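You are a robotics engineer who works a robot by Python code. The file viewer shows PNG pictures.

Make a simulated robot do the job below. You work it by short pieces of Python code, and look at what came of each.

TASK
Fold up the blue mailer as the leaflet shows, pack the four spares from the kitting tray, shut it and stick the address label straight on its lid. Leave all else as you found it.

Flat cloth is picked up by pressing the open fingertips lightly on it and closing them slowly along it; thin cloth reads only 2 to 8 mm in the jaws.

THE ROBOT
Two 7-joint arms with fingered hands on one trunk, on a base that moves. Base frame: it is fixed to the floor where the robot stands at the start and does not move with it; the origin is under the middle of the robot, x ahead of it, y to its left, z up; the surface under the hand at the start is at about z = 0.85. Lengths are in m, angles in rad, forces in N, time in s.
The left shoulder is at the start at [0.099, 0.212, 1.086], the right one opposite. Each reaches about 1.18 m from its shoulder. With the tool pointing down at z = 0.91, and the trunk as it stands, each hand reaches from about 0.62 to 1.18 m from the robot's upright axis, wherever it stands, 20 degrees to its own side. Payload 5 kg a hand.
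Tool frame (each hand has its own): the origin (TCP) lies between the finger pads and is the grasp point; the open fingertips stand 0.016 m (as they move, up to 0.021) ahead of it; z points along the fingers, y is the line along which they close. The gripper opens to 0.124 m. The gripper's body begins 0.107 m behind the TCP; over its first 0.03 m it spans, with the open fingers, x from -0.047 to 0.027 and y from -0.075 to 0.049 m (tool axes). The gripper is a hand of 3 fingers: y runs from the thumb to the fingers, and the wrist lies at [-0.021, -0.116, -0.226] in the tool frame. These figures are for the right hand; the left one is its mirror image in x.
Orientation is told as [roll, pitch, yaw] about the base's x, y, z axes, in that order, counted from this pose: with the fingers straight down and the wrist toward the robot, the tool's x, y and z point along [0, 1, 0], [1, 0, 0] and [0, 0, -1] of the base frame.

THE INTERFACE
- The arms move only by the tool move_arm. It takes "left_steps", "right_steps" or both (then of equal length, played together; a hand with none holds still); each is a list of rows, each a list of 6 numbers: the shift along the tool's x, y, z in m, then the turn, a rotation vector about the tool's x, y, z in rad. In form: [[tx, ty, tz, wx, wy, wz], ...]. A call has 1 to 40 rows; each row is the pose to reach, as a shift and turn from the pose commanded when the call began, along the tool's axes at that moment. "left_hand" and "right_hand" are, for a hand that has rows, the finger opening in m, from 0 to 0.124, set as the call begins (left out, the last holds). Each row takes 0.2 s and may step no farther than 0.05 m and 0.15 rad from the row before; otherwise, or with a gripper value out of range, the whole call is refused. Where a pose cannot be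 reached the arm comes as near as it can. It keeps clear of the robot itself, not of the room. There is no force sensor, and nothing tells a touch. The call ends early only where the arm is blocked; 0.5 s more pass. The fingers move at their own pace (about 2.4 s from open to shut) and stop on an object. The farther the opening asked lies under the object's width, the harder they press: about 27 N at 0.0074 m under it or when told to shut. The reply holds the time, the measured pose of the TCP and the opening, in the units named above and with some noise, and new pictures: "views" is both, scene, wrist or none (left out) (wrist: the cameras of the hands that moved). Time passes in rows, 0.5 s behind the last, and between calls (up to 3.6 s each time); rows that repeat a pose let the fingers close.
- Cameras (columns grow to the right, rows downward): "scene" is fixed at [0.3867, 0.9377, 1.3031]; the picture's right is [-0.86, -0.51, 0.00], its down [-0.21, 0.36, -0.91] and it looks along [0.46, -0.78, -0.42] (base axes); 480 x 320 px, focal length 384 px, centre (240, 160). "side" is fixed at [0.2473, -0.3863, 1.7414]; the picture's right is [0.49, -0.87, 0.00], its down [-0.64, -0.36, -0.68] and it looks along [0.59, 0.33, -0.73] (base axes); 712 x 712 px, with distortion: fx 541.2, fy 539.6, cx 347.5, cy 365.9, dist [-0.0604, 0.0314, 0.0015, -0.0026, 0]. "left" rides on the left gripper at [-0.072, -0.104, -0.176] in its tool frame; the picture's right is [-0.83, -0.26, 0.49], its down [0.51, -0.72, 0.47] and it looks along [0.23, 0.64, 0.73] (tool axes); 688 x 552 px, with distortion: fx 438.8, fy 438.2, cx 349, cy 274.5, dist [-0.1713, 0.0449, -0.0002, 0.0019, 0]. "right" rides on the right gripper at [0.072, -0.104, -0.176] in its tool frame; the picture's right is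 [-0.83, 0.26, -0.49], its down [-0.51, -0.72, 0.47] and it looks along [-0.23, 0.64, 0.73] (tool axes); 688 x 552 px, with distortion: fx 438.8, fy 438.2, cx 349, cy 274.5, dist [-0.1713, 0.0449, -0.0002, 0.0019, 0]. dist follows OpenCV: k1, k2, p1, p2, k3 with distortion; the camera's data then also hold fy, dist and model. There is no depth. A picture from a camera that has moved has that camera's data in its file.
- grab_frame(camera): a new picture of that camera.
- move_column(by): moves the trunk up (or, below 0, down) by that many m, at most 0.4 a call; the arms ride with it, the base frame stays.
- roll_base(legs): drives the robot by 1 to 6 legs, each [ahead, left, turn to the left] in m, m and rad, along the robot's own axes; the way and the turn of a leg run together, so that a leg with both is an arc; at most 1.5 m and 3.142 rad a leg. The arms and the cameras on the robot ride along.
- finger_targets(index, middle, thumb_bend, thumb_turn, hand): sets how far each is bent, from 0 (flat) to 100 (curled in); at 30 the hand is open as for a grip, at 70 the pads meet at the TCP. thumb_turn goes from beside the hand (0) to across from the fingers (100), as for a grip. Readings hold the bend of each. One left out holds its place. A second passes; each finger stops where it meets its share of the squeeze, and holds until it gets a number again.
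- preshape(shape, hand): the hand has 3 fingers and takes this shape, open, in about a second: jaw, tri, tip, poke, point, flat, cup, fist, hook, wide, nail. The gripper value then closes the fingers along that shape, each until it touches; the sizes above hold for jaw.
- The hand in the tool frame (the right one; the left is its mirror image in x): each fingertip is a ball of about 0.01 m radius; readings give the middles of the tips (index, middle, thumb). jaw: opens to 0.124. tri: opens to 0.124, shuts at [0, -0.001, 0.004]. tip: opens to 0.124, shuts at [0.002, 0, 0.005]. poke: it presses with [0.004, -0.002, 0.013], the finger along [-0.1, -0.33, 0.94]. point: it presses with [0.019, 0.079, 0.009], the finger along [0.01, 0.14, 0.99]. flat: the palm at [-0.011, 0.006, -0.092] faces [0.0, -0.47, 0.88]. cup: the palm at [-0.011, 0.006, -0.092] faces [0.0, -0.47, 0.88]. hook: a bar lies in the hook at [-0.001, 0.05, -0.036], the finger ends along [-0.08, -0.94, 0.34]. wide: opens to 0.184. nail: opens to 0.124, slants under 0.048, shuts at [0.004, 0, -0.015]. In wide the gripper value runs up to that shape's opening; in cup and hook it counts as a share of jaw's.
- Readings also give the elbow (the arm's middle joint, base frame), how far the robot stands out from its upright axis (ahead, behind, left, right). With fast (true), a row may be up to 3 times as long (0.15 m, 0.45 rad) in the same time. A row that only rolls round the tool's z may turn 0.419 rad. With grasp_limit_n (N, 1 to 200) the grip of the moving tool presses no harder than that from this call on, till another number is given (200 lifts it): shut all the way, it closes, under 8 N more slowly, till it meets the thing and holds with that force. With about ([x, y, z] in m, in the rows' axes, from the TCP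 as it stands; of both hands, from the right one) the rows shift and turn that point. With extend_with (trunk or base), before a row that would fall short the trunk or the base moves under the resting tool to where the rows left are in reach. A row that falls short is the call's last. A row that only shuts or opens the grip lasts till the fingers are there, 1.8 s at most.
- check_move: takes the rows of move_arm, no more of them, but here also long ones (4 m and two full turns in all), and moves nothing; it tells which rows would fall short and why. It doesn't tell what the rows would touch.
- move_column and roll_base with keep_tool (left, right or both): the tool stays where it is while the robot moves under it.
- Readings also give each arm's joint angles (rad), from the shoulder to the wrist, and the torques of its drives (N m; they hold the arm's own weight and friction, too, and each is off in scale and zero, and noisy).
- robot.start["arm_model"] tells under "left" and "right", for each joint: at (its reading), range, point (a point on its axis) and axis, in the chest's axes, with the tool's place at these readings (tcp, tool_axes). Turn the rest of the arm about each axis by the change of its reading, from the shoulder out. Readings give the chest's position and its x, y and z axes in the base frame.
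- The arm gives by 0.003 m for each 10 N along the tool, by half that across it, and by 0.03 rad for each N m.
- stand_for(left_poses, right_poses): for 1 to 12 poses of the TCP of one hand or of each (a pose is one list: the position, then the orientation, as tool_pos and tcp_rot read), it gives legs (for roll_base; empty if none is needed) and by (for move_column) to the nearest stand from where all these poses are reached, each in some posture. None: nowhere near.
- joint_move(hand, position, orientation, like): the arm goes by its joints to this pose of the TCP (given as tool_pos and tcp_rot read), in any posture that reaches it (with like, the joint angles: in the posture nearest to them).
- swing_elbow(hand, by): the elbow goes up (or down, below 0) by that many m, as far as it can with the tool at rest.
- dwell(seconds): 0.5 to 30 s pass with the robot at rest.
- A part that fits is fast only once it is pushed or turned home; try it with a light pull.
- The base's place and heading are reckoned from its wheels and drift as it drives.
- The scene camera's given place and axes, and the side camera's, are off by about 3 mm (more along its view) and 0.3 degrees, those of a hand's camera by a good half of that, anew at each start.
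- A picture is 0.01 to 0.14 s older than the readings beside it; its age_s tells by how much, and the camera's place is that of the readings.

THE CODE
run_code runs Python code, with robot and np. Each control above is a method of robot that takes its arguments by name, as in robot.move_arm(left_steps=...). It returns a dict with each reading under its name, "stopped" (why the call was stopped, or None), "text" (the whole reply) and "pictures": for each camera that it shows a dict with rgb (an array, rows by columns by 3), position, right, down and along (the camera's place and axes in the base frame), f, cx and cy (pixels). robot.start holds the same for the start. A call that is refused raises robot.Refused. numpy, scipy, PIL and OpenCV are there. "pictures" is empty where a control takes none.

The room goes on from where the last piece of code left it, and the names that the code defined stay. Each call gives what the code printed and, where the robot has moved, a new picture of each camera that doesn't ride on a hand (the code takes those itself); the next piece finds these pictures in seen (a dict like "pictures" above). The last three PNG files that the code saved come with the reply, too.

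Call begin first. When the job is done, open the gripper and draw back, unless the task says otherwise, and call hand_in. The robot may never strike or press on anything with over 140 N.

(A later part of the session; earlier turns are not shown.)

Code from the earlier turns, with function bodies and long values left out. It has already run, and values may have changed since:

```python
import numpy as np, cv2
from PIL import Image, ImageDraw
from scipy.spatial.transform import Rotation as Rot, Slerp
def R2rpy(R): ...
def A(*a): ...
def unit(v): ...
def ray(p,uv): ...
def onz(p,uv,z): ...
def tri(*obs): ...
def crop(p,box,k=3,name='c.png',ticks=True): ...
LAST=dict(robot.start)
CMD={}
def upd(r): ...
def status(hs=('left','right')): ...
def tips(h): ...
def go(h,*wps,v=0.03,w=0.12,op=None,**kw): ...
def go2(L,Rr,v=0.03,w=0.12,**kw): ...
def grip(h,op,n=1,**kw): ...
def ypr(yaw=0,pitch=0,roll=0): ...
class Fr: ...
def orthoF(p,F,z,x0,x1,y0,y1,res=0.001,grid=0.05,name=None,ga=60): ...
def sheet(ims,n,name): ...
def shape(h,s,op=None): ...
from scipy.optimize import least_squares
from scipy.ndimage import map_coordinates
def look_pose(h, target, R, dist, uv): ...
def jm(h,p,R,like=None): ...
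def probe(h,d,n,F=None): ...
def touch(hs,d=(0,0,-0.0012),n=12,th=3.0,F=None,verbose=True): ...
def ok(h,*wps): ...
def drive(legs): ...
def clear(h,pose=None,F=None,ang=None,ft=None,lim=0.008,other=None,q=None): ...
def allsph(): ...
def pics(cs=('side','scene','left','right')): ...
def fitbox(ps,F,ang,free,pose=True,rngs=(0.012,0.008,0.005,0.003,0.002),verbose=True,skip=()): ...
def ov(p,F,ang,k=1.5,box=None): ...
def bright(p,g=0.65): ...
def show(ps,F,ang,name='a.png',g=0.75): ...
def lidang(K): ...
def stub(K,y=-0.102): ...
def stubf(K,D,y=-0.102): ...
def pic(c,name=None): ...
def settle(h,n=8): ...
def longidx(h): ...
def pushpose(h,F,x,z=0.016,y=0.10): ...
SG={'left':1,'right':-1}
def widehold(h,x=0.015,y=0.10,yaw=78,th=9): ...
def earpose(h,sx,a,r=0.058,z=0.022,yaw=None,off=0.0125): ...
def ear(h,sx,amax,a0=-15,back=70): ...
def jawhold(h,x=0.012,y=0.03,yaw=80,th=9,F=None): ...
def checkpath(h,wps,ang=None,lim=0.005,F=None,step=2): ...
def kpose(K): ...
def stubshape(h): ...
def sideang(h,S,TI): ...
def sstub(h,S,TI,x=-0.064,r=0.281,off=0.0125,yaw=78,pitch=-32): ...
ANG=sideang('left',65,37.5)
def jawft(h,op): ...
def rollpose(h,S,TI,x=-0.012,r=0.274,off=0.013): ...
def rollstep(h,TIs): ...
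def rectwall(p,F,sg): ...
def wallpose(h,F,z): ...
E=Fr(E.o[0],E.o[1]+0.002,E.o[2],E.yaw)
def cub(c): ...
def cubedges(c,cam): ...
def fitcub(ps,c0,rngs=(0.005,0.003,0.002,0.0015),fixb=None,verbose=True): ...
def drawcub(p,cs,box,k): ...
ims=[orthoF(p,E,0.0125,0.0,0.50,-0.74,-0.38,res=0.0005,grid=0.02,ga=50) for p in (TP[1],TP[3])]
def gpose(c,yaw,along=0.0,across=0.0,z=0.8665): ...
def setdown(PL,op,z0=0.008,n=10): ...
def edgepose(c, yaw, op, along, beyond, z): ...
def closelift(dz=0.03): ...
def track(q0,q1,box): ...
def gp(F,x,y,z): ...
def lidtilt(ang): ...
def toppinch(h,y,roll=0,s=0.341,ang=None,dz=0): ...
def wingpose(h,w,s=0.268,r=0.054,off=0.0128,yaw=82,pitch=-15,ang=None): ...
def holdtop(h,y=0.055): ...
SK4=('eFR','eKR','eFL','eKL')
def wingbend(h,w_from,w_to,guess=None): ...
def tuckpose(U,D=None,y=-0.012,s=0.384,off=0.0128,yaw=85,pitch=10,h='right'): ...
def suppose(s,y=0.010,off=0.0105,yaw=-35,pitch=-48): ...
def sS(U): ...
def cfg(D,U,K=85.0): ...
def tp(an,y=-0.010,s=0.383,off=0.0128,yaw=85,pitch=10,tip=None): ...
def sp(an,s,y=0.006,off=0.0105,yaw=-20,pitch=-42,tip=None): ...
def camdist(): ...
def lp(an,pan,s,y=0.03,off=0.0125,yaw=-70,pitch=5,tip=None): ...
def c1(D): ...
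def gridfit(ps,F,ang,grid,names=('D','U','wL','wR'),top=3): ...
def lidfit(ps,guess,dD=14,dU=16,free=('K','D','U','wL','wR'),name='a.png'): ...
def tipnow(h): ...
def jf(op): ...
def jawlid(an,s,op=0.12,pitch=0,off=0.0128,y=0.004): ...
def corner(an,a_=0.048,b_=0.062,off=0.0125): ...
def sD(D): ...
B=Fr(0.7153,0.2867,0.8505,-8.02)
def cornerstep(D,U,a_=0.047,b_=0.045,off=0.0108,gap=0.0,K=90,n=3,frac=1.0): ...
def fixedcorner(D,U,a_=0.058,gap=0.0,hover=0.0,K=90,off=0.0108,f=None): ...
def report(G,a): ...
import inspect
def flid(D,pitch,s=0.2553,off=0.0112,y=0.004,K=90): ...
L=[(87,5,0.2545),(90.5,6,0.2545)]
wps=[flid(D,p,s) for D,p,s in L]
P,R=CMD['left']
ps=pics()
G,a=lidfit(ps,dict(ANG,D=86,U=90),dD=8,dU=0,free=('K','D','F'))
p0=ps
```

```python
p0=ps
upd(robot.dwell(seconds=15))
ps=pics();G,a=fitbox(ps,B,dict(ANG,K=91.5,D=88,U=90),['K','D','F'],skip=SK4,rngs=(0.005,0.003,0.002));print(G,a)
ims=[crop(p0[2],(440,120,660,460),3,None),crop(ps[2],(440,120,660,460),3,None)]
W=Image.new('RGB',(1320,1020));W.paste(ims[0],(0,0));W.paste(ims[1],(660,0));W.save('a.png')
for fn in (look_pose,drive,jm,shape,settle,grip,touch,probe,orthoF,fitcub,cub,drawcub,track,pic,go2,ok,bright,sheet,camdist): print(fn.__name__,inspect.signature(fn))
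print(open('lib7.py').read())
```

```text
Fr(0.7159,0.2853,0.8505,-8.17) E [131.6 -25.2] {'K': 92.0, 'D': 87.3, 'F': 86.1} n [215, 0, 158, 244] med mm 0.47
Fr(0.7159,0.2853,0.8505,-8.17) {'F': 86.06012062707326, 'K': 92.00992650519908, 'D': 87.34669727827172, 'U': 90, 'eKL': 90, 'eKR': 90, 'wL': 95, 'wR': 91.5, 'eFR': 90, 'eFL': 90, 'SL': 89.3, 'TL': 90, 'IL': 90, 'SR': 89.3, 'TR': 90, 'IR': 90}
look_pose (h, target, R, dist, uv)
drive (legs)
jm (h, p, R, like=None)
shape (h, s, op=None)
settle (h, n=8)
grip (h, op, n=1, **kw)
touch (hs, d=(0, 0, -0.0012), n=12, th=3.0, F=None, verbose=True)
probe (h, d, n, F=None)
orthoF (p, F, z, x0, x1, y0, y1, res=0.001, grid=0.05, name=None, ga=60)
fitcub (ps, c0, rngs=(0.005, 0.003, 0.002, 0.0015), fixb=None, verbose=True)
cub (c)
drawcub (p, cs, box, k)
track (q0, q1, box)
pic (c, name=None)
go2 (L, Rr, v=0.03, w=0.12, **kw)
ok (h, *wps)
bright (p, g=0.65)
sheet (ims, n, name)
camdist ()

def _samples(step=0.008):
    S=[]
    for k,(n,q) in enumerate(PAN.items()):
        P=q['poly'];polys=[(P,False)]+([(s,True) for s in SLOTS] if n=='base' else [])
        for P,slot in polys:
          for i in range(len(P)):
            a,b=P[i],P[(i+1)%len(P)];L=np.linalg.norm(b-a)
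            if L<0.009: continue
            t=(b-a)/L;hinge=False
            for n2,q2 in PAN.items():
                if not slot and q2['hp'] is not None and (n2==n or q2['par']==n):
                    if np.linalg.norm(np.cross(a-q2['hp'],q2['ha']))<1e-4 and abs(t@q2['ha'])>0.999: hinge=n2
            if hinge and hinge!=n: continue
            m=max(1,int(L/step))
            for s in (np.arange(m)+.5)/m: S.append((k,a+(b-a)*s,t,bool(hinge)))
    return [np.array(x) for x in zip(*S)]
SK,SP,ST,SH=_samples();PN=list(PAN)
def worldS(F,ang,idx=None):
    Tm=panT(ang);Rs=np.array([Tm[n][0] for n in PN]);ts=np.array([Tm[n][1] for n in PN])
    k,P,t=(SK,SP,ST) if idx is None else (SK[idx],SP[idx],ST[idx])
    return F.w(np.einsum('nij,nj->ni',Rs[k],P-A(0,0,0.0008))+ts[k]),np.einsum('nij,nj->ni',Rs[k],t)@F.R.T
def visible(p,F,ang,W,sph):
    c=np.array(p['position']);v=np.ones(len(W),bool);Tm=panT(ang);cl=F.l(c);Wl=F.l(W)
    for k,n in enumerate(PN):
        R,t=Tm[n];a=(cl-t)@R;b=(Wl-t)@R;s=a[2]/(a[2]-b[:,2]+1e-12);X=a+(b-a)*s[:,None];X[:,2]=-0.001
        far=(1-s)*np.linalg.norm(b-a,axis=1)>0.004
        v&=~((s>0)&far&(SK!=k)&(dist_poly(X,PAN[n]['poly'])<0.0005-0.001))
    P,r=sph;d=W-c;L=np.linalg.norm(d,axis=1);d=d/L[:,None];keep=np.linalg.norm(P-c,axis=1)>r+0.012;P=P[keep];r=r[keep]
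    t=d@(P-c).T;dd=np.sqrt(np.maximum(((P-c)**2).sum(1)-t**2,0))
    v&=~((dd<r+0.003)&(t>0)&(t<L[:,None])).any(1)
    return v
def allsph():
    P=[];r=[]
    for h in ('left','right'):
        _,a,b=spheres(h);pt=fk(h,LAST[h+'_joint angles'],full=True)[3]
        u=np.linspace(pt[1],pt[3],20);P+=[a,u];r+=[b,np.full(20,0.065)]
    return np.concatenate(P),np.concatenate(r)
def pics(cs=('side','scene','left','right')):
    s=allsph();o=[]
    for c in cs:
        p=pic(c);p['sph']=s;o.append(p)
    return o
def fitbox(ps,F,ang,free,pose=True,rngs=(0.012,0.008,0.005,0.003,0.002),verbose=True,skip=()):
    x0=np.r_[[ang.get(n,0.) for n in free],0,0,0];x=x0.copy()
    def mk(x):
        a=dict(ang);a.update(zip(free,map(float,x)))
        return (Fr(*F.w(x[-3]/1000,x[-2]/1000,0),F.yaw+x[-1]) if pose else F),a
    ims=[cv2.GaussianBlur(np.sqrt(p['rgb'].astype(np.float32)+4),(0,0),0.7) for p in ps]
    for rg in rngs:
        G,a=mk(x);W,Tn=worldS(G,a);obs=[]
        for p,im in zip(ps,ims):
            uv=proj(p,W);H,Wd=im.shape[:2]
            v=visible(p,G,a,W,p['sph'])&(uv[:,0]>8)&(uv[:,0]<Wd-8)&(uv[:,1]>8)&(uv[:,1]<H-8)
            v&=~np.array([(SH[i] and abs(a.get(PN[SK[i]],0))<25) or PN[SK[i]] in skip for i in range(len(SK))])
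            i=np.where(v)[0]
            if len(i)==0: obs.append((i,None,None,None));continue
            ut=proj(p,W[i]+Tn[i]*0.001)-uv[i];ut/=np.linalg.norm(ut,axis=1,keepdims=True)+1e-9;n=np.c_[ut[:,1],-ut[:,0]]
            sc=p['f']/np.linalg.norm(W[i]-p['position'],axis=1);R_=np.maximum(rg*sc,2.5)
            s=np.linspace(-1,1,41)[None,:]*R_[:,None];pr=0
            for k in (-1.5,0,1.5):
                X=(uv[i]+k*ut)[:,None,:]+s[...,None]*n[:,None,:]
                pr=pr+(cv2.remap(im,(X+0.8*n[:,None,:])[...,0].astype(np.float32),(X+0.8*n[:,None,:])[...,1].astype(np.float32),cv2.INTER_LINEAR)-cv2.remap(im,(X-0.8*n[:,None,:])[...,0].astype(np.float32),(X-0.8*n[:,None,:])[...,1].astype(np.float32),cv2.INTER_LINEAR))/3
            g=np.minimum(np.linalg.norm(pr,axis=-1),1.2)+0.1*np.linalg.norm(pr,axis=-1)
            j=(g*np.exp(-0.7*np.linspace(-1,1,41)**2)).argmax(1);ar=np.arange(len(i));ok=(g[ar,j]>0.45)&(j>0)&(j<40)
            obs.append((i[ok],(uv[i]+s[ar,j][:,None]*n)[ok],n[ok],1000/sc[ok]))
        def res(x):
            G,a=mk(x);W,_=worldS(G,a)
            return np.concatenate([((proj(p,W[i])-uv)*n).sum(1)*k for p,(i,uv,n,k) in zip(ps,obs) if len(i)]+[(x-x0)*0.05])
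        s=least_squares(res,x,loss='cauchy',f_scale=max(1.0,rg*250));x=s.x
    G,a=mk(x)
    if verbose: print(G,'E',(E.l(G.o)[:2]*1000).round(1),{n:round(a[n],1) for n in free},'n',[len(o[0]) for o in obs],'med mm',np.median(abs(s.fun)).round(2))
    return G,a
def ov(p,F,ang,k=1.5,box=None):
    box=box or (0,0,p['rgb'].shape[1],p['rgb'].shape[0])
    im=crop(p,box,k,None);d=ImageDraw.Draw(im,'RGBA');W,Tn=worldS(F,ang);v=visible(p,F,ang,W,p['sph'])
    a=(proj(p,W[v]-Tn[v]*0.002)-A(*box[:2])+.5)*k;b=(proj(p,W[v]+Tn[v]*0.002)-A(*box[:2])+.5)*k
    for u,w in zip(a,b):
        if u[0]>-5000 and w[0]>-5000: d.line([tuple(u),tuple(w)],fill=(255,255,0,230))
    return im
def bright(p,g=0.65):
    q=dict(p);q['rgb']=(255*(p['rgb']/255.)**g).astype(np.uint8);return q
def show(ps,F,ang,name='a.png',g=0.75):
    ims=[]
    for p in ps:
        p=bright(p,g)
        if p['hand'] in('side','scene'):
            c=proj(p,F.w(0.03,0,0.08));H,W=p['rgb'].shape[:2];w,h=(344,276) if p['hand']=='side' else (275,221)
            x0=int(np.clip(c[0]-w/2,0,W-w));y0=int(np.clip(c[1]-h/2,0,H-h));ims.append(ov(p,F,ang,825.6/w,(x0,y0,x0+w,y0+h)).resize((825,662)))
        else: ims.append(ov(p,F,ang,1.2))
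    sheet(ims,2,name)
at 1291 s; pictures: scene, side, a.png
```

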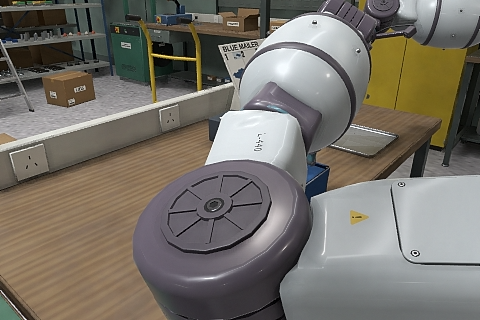

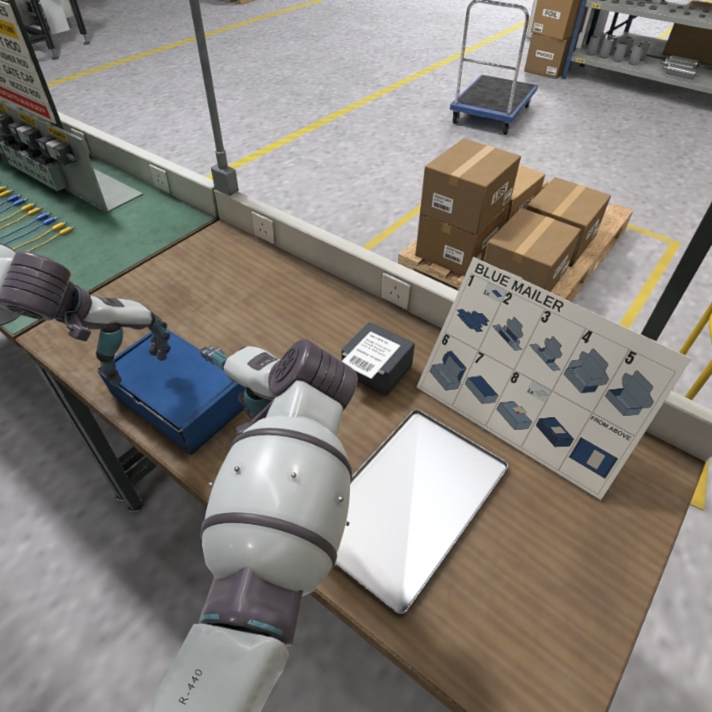

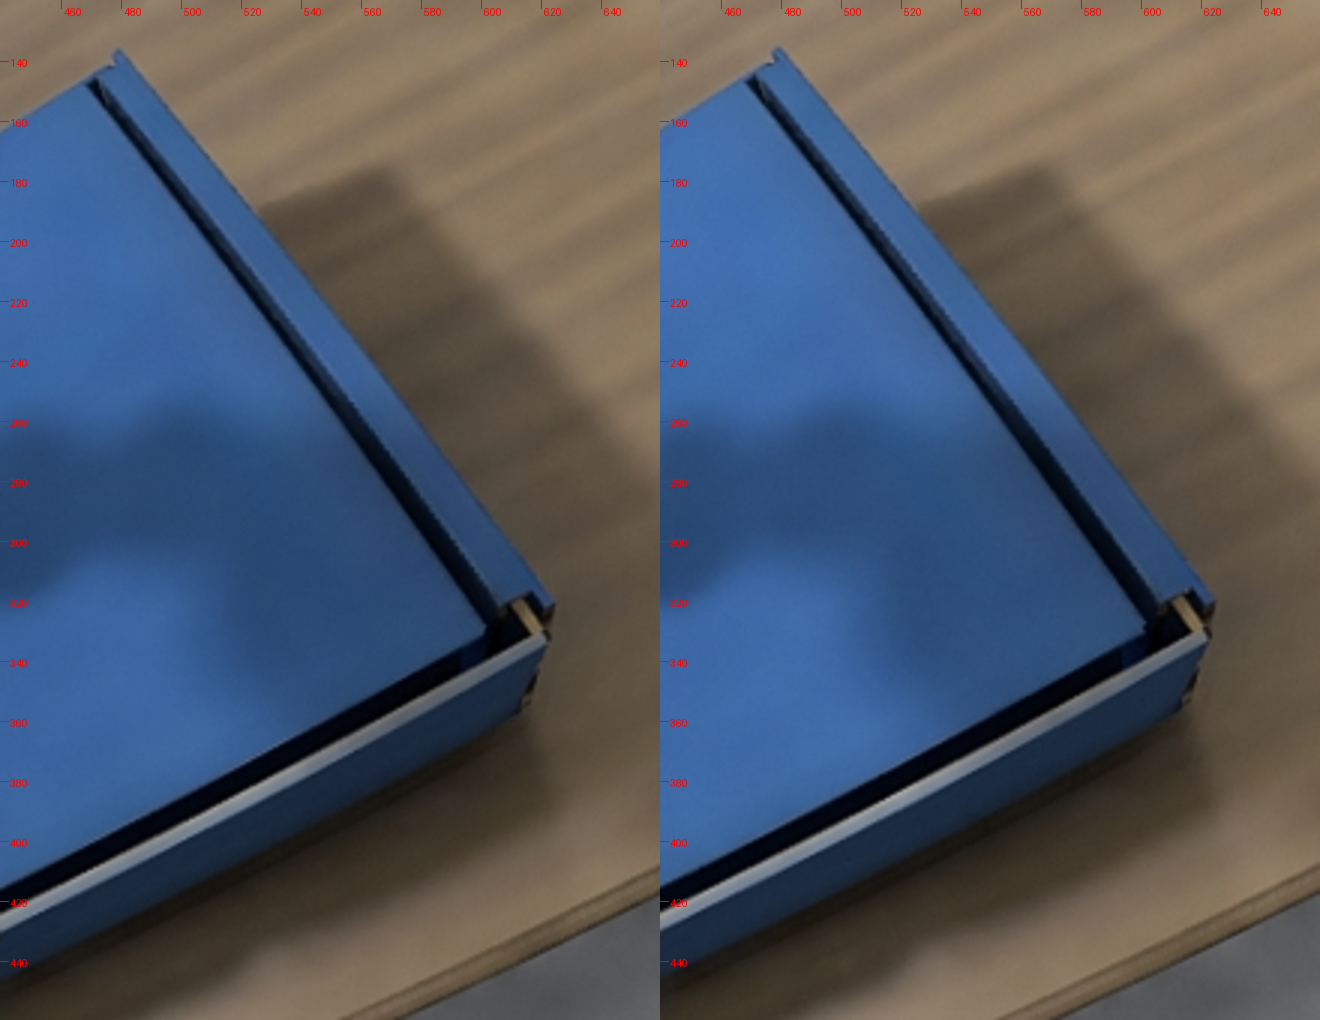

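```python
ANG.update(F=86.2,K=91.5,D=88,U=89,wL=91,wR=91);B=Fr(0.7158,0.2855,0.8505,-8.15)
print(E, B)
for h in SG: print(h,CMD[h][0],R2rpy(CMD[h][1]))
print({k:v for k,v in LAST.items() if k not in('pictures','text')})
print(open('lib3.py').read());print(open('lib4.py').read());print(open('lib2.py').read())
crop(bright(ps[0]),(320,300,440,410),7,'a.png')
```

```text
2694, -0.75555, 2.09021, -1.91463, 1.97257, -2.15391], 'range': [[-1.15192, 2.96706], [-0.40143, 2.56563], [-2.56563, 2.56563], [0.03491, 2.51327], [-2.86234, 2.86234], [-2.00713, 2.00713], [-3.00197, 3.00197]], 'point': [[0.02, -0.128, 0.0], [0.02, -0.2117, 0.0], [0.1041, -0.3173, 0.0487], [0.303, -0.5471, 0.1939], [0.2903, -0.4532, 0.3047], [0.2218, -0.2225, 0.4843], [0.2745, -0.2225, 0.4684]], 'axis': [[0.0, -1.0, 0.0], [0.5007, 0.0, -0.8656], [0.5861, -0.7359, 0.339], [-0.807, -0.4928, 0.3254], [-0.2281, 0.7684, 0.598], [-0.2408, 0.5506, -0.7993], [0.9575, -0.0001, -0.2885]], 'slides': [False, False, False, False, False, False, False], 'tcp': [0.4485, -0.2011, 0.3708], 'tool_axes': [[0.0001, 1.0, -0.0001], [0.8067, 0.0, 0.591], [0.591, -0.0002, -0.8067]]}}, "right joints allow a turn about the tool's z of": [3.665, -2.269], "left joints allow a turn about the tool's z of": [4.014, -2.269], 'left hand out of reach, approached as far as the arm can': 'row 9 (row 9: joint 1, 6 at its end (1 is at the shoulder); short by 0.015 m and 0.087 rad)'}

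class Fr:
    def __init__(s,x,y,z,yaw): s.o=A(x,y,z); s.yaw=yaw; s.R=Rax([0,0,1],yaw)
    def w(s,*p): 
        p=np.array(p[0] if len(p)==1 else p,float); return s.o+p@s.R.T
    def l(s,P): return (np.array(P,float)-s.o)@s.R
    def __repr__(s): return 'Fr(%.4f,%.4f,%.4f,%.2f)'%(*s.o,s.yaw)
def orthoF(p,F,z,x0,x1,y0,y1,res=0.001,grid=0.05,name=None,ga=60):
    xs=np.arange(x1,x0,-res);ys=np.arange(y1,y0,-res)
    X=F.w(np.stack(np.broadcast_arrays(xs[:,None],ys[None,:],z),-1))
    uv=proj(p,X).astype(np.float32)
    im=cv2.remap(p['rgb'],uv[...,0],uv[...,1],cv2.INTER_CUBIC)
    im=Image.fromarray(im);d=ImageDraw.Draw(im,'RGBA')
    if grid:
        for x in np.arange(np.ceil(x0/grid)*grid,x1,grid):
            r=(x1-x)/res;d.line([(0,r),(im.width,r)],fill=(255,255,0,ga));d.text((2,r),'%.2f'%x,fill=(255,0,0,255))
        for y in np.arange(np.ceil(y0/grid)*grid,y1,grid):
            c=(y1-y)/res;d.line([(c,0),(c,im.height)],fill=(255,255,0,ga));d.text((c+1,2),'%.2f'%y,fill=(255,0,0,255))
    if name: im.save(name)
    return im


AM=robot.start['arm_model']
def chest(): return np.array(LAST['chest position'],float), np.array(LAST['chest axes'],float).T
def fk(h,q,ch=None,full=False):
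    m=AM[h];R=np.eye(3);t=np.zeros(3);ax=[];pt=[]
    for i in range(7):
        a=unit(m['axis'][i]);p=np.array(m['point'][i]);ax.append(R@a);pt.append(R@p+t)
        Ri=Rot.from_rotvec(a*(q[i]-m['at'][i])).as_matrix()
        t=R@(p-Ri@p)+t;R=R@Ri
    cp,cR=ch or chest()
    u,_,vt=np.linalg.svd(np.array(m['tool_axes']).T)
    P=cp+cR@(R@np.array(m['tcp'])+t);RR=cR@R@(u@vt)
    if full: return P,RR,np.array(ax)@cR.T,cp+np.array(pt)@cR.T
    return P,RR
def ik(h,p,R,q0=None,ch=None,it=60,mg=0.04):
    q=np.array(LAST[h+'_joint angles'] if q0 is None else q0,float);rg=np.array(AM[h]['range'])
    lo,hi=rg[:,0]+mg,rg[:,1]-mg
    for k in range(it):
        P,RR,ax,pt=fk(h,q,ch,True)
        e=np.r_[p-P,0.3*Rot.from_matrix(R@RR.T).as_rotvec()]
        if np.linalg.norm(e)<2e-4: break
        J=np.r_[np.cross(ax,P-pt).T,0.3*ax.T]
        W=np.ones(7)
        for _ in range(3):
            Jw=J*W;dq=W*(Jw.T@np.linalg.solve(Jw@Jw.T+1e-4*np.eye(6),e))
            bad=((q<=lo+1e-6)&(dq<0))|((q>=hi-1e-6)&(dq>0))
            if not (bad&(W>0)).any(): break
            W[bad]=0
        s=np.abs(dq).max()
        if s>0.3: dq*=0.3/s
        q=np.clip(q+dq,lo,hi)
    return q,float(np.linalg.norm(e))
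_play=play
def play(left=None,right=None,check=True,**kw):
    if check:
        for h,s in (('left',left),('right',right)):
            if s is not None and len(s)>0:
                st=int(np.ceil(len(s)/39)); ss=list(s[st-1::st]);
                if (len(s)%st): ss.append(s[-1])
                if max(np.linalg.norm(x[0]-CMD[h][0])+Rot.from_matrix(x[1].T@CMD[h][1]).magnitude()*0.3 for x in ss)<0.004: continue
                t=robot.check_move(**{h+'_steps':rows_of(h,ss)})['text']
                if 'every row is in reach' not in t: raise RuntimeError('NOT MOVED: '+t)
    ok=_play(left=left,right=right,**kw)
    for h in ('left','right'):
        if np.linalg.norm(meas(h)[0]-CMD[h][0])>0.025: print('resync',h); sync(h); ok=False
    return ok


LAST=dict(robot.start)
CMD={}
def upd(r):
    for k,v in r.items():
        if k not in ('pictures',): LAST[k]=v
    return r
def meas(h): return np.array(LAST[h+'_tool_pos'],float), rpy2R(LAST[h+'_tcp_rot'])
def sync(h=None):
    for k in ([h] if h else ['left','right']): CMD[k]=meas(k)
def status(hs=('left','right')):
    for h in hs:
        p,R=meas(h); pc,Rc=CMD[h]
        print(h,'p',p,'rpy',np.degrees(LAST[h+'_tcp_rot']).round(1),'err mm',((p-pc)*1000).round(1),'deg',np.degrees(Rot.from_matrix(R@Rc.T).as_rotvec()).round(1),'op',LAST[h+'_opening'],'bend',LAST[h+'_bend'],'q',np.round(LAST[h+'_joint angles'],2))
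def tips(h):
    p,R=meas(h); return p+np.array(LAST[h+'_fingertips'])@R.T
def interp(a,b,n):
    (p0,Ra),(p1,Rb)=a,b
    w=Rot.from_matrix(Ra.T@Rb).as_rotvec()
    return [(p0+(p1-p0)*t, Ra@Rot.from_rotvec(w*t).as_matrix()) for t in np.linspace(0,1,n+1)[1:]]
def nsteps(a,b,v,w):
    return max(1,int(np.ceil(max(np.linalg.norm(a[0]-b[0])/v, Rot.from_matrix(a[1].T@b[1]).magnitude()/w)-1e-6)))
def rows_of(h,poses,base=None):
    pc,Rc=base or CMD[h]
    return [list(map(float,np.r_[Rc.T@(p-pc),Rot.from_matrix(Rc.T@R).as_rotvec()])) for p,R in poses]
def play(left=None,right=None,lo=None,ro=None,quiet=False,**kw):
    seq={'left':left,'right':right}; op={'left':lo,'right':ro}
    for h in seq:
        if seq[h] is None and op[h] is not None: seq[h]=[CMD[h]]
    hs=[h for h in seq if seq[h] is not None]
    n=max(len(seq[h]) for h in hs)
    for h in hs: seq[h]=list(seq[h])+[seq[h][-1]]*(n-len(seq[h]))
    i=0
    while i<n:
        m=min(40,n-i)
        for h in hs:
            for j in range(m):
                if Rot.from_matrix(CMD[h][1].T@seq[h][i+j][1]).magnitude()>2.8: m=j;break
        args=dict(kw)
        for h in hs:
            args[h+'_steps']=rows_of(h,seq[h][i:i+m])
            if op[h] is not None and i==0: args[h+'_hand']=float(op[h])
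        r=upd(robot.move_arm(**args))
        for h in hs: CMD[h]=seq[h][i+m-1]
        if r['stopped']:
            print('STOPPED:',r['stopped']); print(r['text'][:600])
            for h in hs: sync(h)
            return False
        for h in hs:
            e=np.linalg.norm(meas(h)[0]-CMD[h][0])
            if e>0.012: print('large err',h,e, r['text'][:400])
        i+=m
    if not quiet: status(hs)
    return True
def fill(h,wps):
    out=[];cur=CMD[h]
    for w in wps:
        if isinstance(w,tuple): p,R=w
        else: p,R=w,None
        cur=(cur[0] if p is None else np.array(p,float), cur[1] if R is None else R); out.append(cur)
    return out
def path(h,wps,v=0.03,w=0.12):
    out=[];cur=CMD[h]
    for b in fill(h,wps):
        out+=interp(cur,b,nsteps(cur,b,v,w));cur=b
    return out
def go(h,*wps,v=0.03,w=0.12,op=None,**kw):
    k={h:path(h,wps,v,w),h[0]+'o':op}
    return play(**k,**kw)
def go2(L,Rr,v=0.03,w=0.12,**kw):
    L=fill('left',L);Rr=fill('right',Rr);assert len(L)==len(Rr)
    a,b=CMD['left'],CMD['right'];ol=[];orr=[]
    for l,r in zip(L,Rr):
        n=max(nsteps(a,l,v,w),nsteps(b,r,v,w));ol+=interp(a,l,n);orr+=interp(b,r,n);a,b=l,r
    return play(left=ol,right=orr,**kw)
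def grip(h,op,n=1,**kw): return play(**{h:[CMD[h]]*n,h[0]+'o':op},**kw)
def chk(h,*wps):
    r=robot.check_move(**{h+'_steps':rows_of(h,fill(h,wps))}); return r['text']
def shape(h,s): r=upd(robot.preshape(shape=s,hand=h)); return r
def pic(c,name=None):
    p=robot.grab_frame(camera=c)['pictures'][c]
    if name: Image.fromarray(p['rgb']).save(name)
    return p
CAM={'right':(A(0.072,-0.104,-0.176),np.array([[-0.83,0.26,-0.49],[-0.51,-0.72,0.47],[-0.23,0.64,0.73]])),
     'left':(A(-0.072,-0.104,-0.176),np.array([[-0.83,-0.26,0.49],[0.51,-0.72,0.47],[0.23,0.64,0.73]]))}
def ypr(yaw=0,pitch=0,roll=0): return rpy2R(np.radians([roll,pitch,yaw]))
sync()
at 1291 s; pictures: a.png
```

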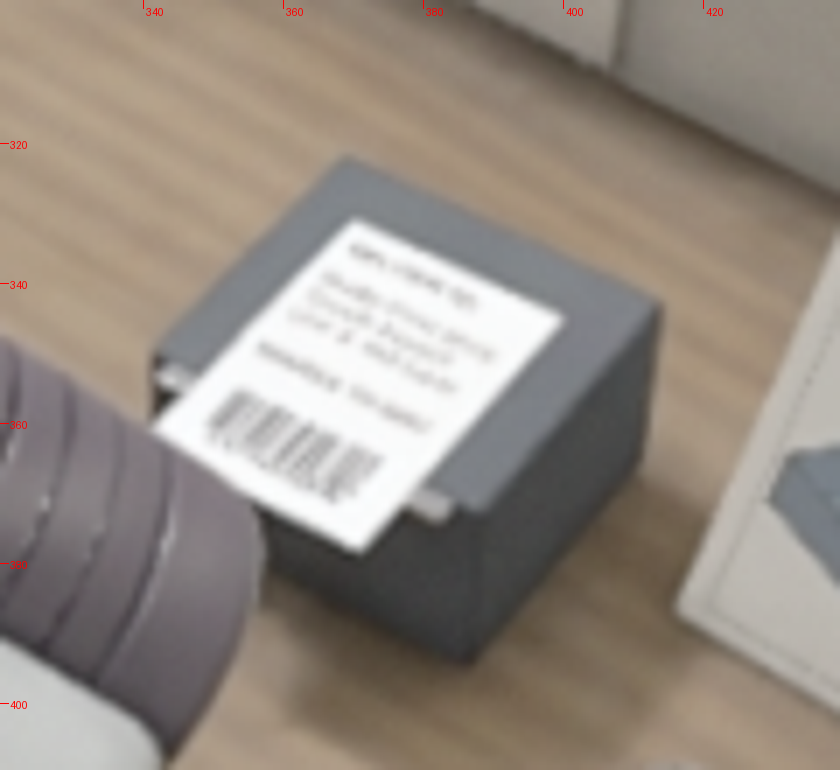

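```python
print(E,B, [ (k,LAST[k]) for k in LAST if 'base' in k.lower() or 'chest' in k.lower() or 'column' in k.lower()])
for h in SG: print(h,CMD[h][0],np.degrees(R2rpy(CMD[h][1])))
s=ps[0]
for z in (0.915,0.92,0.925):
    print(z,onz(s,[(370,330.5),(400,345),(371,378.5),(341,361)],z).round(3).tolist())
print('base corners',onz(s,[(386,394.3),(411,366)],0.8505))
print('top',onz(s,[(368.5,321.5),(414,343),(388,372),(341,350)],0.92))
T=A(0.965,-0.03,0.92)
for yaw,pitch,d,uv in [(10,0,0.33,(260,250)),(10,-20,0.33,(260,250)),(40,-20,0.33,(260,250)),(-10,-30,0.3,(260,250)),(10,-50,0.3,(260,250))]:
    P=look_pose('right',T,ypr(yaw,pitch),d,uv);print(yaw,pitch,P[0],ok('right',P),clear('right',P,B,ANG,lim=0.04))
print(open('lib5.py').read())
```

```text
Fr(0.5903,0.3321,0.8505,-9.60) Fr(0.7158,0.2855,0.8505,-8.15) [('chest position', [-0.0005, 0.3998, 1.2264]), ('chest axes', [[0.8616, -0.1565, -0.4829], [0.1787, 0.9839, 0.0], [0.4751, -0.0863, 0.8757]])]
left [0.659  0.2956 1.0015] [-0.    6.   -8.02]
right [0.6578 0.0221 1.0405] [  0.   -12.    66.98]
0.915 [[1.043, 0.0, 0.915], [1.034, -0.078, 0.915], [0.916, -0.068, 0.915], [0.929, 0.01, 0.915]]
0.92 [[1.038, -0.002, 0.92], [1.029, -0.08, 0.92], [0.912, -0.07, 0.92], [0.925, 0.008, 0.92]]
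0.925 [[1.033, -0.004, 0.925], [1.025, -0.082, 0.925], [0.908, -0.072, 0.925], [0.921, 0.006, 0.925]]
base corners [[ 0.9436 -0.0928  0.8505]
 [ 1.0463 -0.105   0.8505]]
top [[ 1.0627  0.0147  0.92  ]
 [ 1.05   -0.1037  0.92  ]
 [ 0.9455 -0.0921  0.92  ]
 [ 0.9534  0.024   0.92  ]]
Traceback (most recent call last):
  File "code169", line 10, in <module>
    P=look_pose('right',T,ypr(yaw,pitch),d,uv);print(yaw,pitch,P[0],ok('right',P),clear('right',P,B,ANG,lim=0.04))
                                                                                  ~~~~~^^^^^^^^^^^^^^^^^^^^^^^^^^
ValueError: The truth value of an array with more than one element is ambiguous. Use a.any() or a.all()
at 1291 s; pictures: scene, side
```

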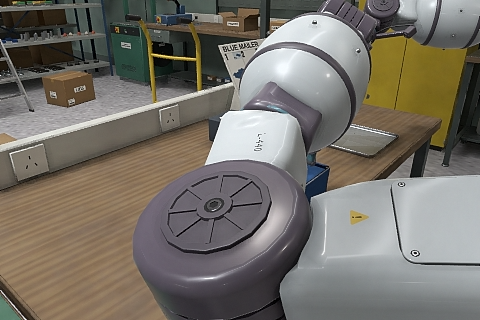

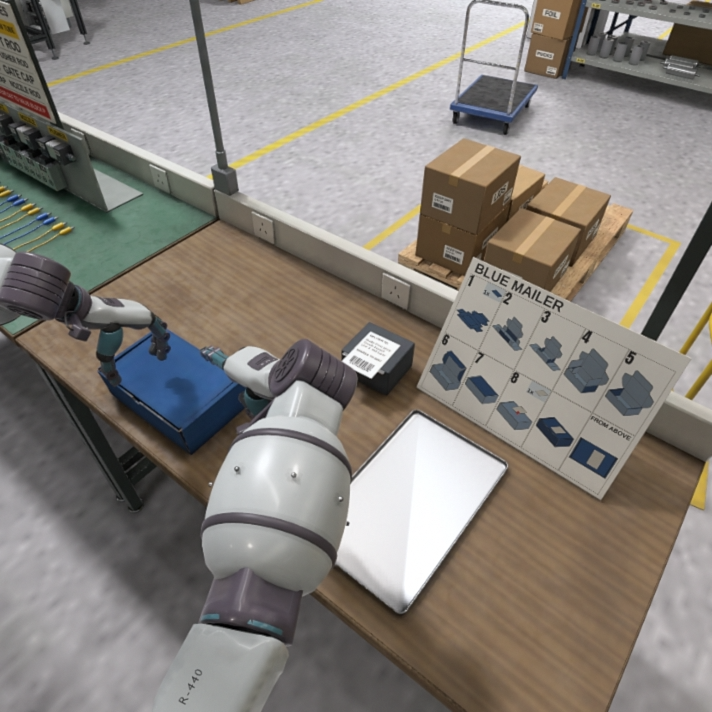

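```python
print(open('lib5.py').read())
def lookp(h,T,R,d,uv):
    r=look_pose(h,T,R,d,uv);return (r,R) if not isinstance(r,tuple) else r
T=A(0.965,-0.03,0.92)
for yaw,pitch,d,uv in [(10,0,0.33,(260,250)),(10,-20,0.33,(260,250)),(40,-20,0.33,(260,250)),(-10,-30,0.3,(260,250)),(10,-50,0.3,(260,250))]:
    P=lookp('right',T,ypr(yaw,pitch),d,uv);print(yaw,pitch,P[0],ok('right',P),clear('right',P,B,ANG,lim=0.04))
```

```text
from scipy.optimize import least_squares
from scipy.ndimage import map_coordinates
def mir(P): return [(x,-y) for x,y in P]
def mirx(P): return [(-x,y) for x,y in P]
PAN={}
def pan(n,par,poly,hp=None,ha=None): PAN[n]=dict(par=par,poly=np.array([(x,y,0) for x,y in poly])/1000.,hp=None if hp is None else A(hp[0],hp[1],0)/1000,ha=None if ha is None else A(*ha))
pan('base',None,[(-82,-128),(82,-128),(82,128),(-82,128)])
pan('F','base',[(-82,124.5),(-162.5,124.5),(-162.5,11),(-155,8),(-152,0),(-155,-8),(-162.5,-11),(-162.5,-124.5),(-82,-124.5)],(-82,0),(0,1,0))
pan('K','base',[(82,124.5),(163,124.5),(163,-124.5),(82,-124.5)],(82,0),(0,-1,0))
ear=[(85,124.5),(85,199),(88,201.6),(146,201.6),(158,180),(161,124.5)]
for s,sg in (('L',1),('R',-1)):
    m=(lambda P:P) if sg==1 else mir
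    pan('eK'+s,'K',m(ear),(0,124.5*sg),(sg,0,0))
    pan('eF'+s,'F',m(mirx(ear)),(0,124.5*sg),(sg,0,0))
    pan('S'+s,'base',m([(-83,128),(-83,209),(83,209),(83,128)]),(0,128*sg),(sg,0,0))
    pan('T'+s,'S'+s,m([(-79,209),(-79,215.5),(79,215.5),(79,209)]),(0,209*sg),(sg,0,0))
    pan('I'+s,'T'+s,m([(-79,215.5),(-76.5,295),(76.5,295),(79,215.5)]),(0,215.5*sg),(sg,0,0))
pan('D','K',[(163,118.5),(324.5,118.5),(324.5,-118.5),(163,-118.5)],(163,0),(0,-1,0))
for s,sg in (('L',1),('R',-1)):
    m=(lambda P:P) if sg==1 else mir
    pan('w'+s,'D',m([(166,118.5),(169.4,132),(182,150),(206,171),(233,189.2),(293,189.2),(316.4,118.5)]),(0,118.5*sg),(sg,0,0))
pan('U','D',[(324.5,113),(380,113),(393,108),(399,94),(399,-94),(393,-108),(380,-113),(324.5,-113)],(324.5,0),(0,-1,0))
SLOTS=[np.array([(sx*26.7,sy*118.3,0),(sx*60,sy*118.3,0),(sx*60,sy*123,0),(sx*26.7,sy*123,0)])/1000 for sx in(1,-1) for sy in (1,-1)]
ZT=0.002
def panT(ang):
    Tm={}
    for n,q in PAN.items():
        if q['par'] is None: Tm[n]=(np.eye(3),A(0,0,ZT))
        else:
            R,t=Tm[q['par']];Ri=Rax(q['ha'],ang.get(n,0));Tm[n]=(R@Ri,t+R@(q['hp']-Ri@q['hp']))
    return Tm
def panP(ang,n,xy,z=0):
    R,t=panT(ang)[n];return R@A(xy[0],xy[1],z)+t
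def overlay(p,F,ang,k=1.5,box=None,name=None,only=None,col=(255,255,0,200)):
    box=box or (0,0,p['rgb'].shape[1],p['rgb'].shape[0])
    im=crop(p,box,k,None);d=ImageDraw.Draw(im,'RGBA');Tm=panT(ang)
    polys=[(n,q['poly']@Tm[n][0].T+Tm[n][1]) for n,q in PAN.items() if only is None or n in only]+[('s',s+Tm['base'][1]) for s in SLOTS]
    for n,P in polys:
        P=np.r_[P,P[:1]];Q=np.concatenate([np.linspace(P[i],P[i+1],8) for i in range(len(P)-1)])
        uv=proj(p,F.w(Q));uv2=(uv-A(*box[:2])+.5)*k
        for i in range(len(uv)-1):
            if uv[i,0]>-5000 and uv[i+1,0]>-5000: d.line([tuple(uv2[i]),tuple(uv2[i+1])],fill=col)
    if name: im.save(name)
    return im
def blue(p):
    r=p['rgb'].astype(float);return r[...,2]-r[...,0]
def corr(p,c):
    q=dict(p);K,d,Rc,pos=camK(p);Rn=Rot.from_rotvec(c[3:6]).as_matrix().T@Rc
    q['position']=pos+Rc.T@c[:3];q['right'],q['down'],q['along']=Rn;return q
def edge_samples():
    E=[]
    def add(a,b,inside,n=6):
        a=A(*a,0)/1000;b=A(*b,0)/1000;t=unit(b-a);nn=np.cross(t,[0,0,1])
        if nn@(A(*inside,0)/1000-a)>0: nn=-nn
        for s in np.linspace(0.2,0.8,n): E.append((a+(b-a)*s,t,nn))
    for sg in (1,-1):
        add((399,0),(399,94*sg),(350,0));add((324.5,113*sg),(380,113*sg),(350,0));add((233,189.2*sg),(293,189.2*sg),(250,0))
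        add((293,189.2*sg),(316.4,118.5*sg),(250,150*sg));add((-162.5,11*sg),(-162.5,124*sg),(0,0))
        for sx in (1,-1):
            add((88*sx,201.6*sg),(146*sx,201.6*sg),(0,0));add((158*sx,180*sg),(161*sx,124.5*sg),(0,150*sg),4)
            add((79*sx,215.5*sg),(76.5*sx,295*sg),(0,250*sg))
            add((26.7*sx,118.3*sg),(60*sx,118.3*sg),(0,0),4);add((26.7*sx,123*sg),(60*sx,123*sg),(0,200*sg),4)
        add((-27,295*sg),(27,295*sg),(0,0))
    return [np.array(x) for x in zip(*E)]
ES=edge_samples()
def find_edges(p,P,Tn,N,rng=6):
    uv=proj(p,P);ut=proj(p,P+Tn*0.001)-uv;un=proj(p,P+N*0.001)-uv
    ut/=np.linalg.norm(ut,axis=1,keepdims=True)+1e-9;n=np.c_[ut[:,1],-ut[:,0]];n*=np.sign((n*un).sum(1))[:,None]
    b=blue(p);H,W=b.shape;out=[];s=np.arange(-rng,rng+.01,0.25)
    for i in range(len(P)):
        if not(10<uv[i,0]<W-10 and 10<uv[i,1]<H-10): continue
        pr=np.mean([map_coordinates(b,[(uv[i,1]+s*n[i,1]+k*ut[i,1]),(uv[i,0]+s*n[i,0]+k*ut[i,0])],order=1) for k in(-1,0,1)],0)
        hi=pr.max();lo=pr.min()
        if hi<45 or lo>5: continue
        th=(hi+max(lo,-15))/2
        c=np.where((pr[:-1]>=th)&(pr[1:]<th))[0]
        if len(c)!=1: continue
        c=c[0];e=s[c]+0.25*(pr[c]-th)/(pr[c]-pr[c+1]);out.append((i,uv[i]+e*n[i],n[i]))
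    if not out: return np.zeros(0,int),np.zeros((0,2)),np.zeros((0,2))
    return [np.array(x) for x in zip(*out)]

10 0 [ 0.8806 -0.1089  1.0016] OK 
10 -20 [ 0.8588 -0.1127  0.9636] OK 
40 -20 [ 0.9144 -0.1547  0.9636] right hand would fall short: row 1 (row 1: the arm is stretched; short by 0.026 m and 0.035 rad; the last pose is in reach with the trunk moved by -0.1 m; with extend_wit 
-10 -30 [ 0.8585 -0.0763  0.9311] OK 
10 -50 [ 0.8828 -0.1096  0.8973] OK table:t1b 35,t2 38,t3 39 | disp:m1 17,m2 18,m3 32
at 1291 s; pictures: scene, side
```

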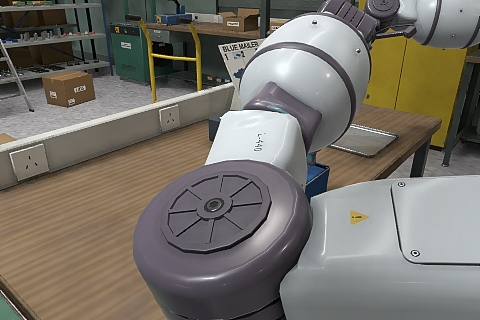

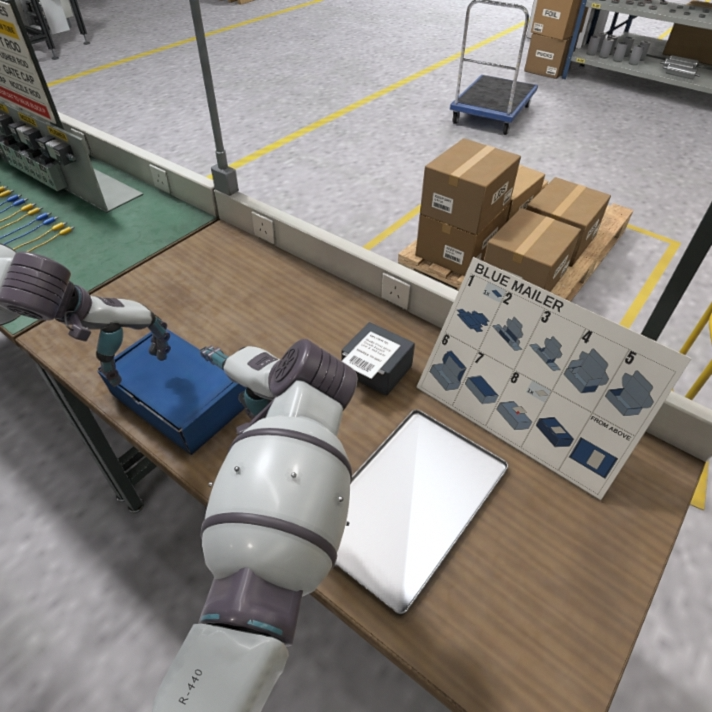

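```python
P,R=CMD['left'];go('left',(P+A(0,0,0.05),R),v=0.03)
go('right',(A(0.72,-0.06,1.06),ypr(35,-10)),v=0.035)
shape('right','jaw',0.02);settle('right')
P1=lookp('right',T,ypr(10,0),0.33,(260,250))
print(checkpath('right',[P1],ANG,0.02))
go('right',P1,v=0.035)
q1=pic('right');s1=pic('side')
P2=lookp('right',T,ypr(-10,-30),0.30,(230,250))
print(checkpath('right',[P2],ANG,0.02))
go('right',P2,v=0.03)
q2=pic('right');print(camdist())
sheet([crop(bright(q,0.85),(0,0,688,552),1.3,None) for q in (q1,q2)],2,'a.png')
```

```text
left p [0.6584 0.2979 1.0516] rpy [-0.1  6.  -8.3] err mm [-0.6  2.3  0.1] deg [-0.1 -0.  -0.3] op 0.0756 bend [45.0, 46.0, 46.0, 100.0] q [ 1.89  0.55 -1.18  1.92  0.97 -1.74  1.22]
right p [ 0.721  -0.0587  1.0591] rpy [ 0.5 -9.9 34.9] err mm [ 1.   1.3 -0.9] deg [ 0.3  0.4 -0. ] op 0.1049 bend [0.0, 93.0, 100.0, 97.0] q [ 2.14  1.04 -1.58  1.49  1.93 -0.86 -0.45]
True
right p [ 0.8834 -0.1083  0.9994] rpy [-0.2  0.  10.3] err mm [ 2.8  0.6 -2.2] deg [-0.2 -0.   0.3] op 0.0219 bend [64.0, 64.0, 63.0, 100.0] q [ 2.12  0.64 -1.68  0.87  1.75 -0.9  -0.16]
 path 2 disp:i3 12,m3 15
False
right p [ 0.8596 -0.0926  0.9394] rpy [ -0.1 -30.1  -9.9] err mm [ 0.3  0.7 -1. ] deg [-0.1 -0.1  0.1] op 0.0219 bend [64.0, 64.0, 63.0, 100.0] q [ 1.92  0.89 -1.64  1.46  0.35 -0.59  1.32]
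0.202
at 1303 s; pictures: scene, side, a.png
```

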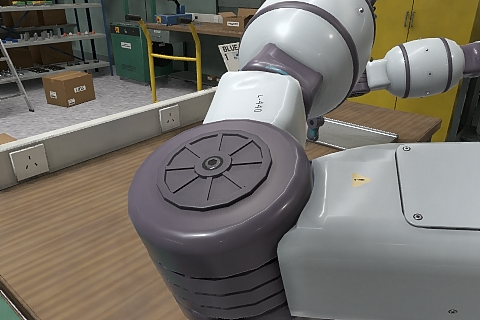

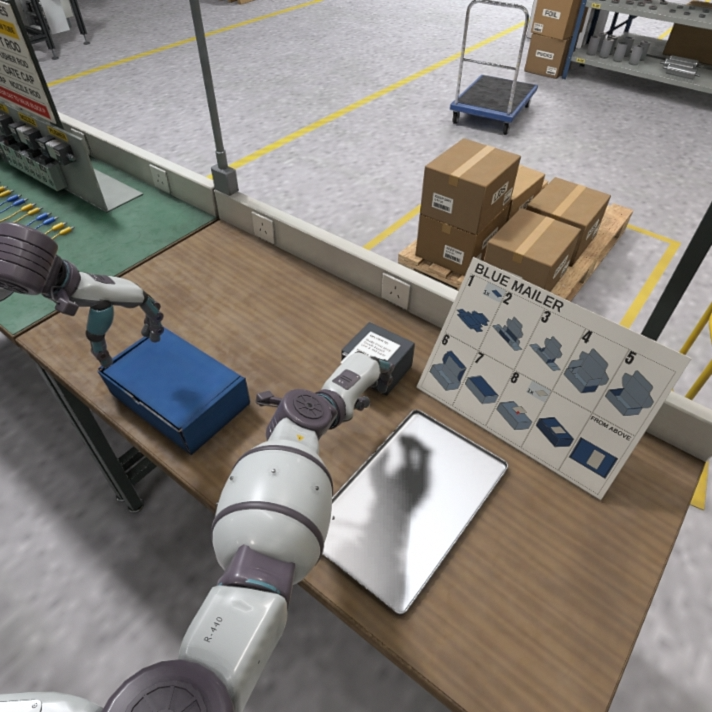

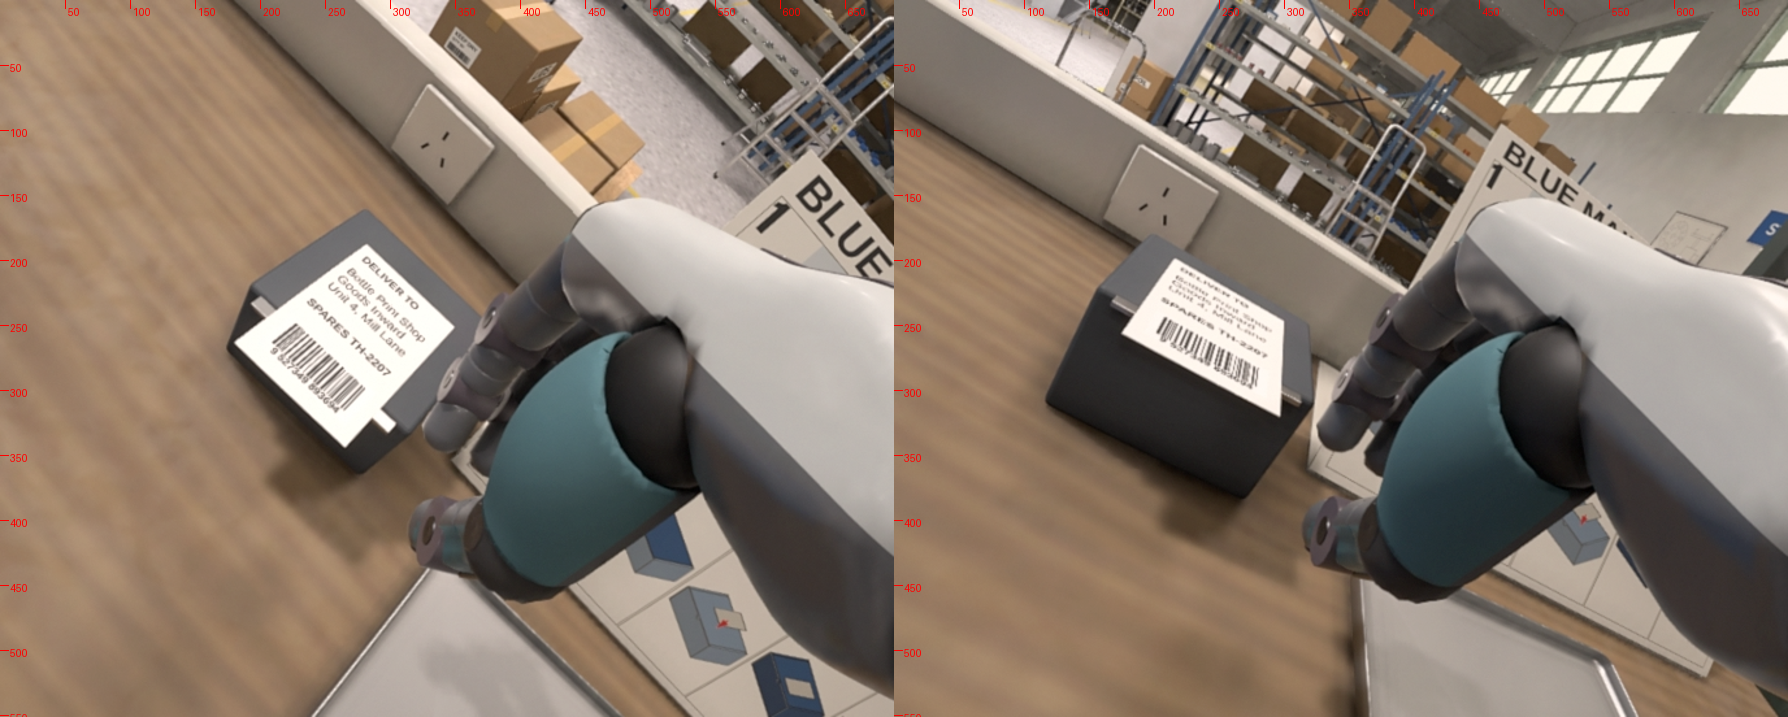

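```python
def quadfit(p,guess,rng=4.0,sides=(0,1,2,3),fr=(0.1,0.9)):
    # subpixel edges of a white quad; returns per-side edge points
    g=p['rgb'].astype(np.float32).min(2);guess=np.array(guess,float);c=guess.mean(0);out=[]
    for i in range(4):
        a_,b_=guess[i],guess[(i+1)%4];t=unit(b_-a_);n=A(t[1],-t[0]);n*=np.sign(n@(a_-c));pts=[]
        if i in sides:
          for s in np.linspace(*fr,17):
            X=a_+(b_-a_)*s;ss=np.arange(-rng,rng+.01,.25);pr=map_coordinates(g,[X[1]+ss*n[1],X[0]+ss*n[0]],order=1)
            hi=np.median(pr[:5]);lo=np.median(pr[-5:])
            if hi-lo<45: continue
            th=(hi+lo)/2;k=np.where((pr[:-1]>=th)&(pr[1:]<th))[0]
            if len(k)<1: continue
            k=k[-1];pts.append(X+n*(ss[k]+.25*(pr[k]-th)/(pr[k]-pr[k+1])))
        out.append(np.array(pts).reshape(-1,2))
    return out
def labC(x):
    R=Rot.from_euler('ZYX',x[3:6],degrees=True).as_matrix();L,W=x[6]/2,x[7]/2
    return x[:3]+np.array([(L,W,0),(L,-W,0),(-L,-W,0),(-L,W,0)])@R.T
def labfit(obs,x0,free=range(8),verbose=True):
    free=list(free);x0=np.array(x0,float)
    def res(y):
        x=x0.copy();x[free]=y;C=labC(x);r=[]
        for p,Es in obs:
            for i,pts in enumerate(Es):
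                if len(pts)==0: continue
                c,v=ray(p,pts);n=unit(np.cross(C[i]-c,C[(i+1)%4]-c));r.append(v@n*p['f'])
        return np.concatenate(r)
    s=least_squares(res,x0[free],loss='soft_l1',f_scale=0.5,x_scale=np.array([.001]*3+[1]*3+[.001]*2)[free]);x=x0.copy();x[free]=s.x
    if verbose: print('label',x.round(4),'rms px %.2f'%np.sqrt((s.fun**2).mean()),'n',len(s.fun))
    return x
g1=np.array([(367,244),(454,326),(345,446),(236,343)])/1.3
g2=(np.array([(1175,259),(1284,322),(1280,416),(1121,333)])-A(894,0))/1.3
gs=np.array([(370,330.5),(400,345),(371,378.5),(341,361)])
for k in range(4): print(tri((q1,g1[k]),(q2,g2[k]),(ps[0],gs[k])))
o1=(q1,quadfit(q1,g1));o2=(q2,quadfit(q2,g2));os_=(ps[0],quadfit(ps[0],gs,2.5))
x0=[0.976,-0.036,0.92,-7,0,0,0.115,0.076]
xl=labfit([o1,o2,os_],x0);labfit([o1,o2],x0);labfit([o1,os_],x0);labfit([o2,os_],x0)
print(labC(xl))
sheet([crop(bright(q1,0.7),(160,150,400,380),3.7,None),crop(bright(q2,0.7),(100,165,340,395),3.7,None)],2,'a.png')
```

```text
(array([ 1.0291, -0.0073,  0.9248]), [0.0019, 0.0022, 0.0037])
(array([ 1.0208, -0.0835,  0.925 ]), [0.0015, 0.0023, 0.0031])
(array([ 0.9056, -0.0725,  0.9249]), [0.001, 0.0014, 0.0022])
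(array([0.9158, 0.0035, 0.9238]), [0.0031, 0.002, 0.0049])
label [ 0.9647 -0.04    0.9249 -5.3301 -0.8531 -0.0764  0.1143  0.0764] rms px 1.12 n 202
label [ 0.9647 -0.0401  0.9248 -5.3784 -0.8429  0.0102  0.1142  0.0764] rms px 0.38 n 134
label [ 0.9604 -0.0404  0.9317 -4.7077  2.9098  1.4633  0.1174  0.0743] rms px 1.02 n 134
label [ 0.9718 -0.0417  0.9218 -5.4143 -1.0082 -0.0698  0.1164  0.0783] rms px 1.22 n 136
[[ 1.0252 -0.0073  0.9257]
 [ 1.0181 -0.0833  0.9258]
 [ 0.9043 -0.0727  0.9241]
 [ 0.9114  0.0033  0.924 ]]
at 1303 s; pictures: a.png
```

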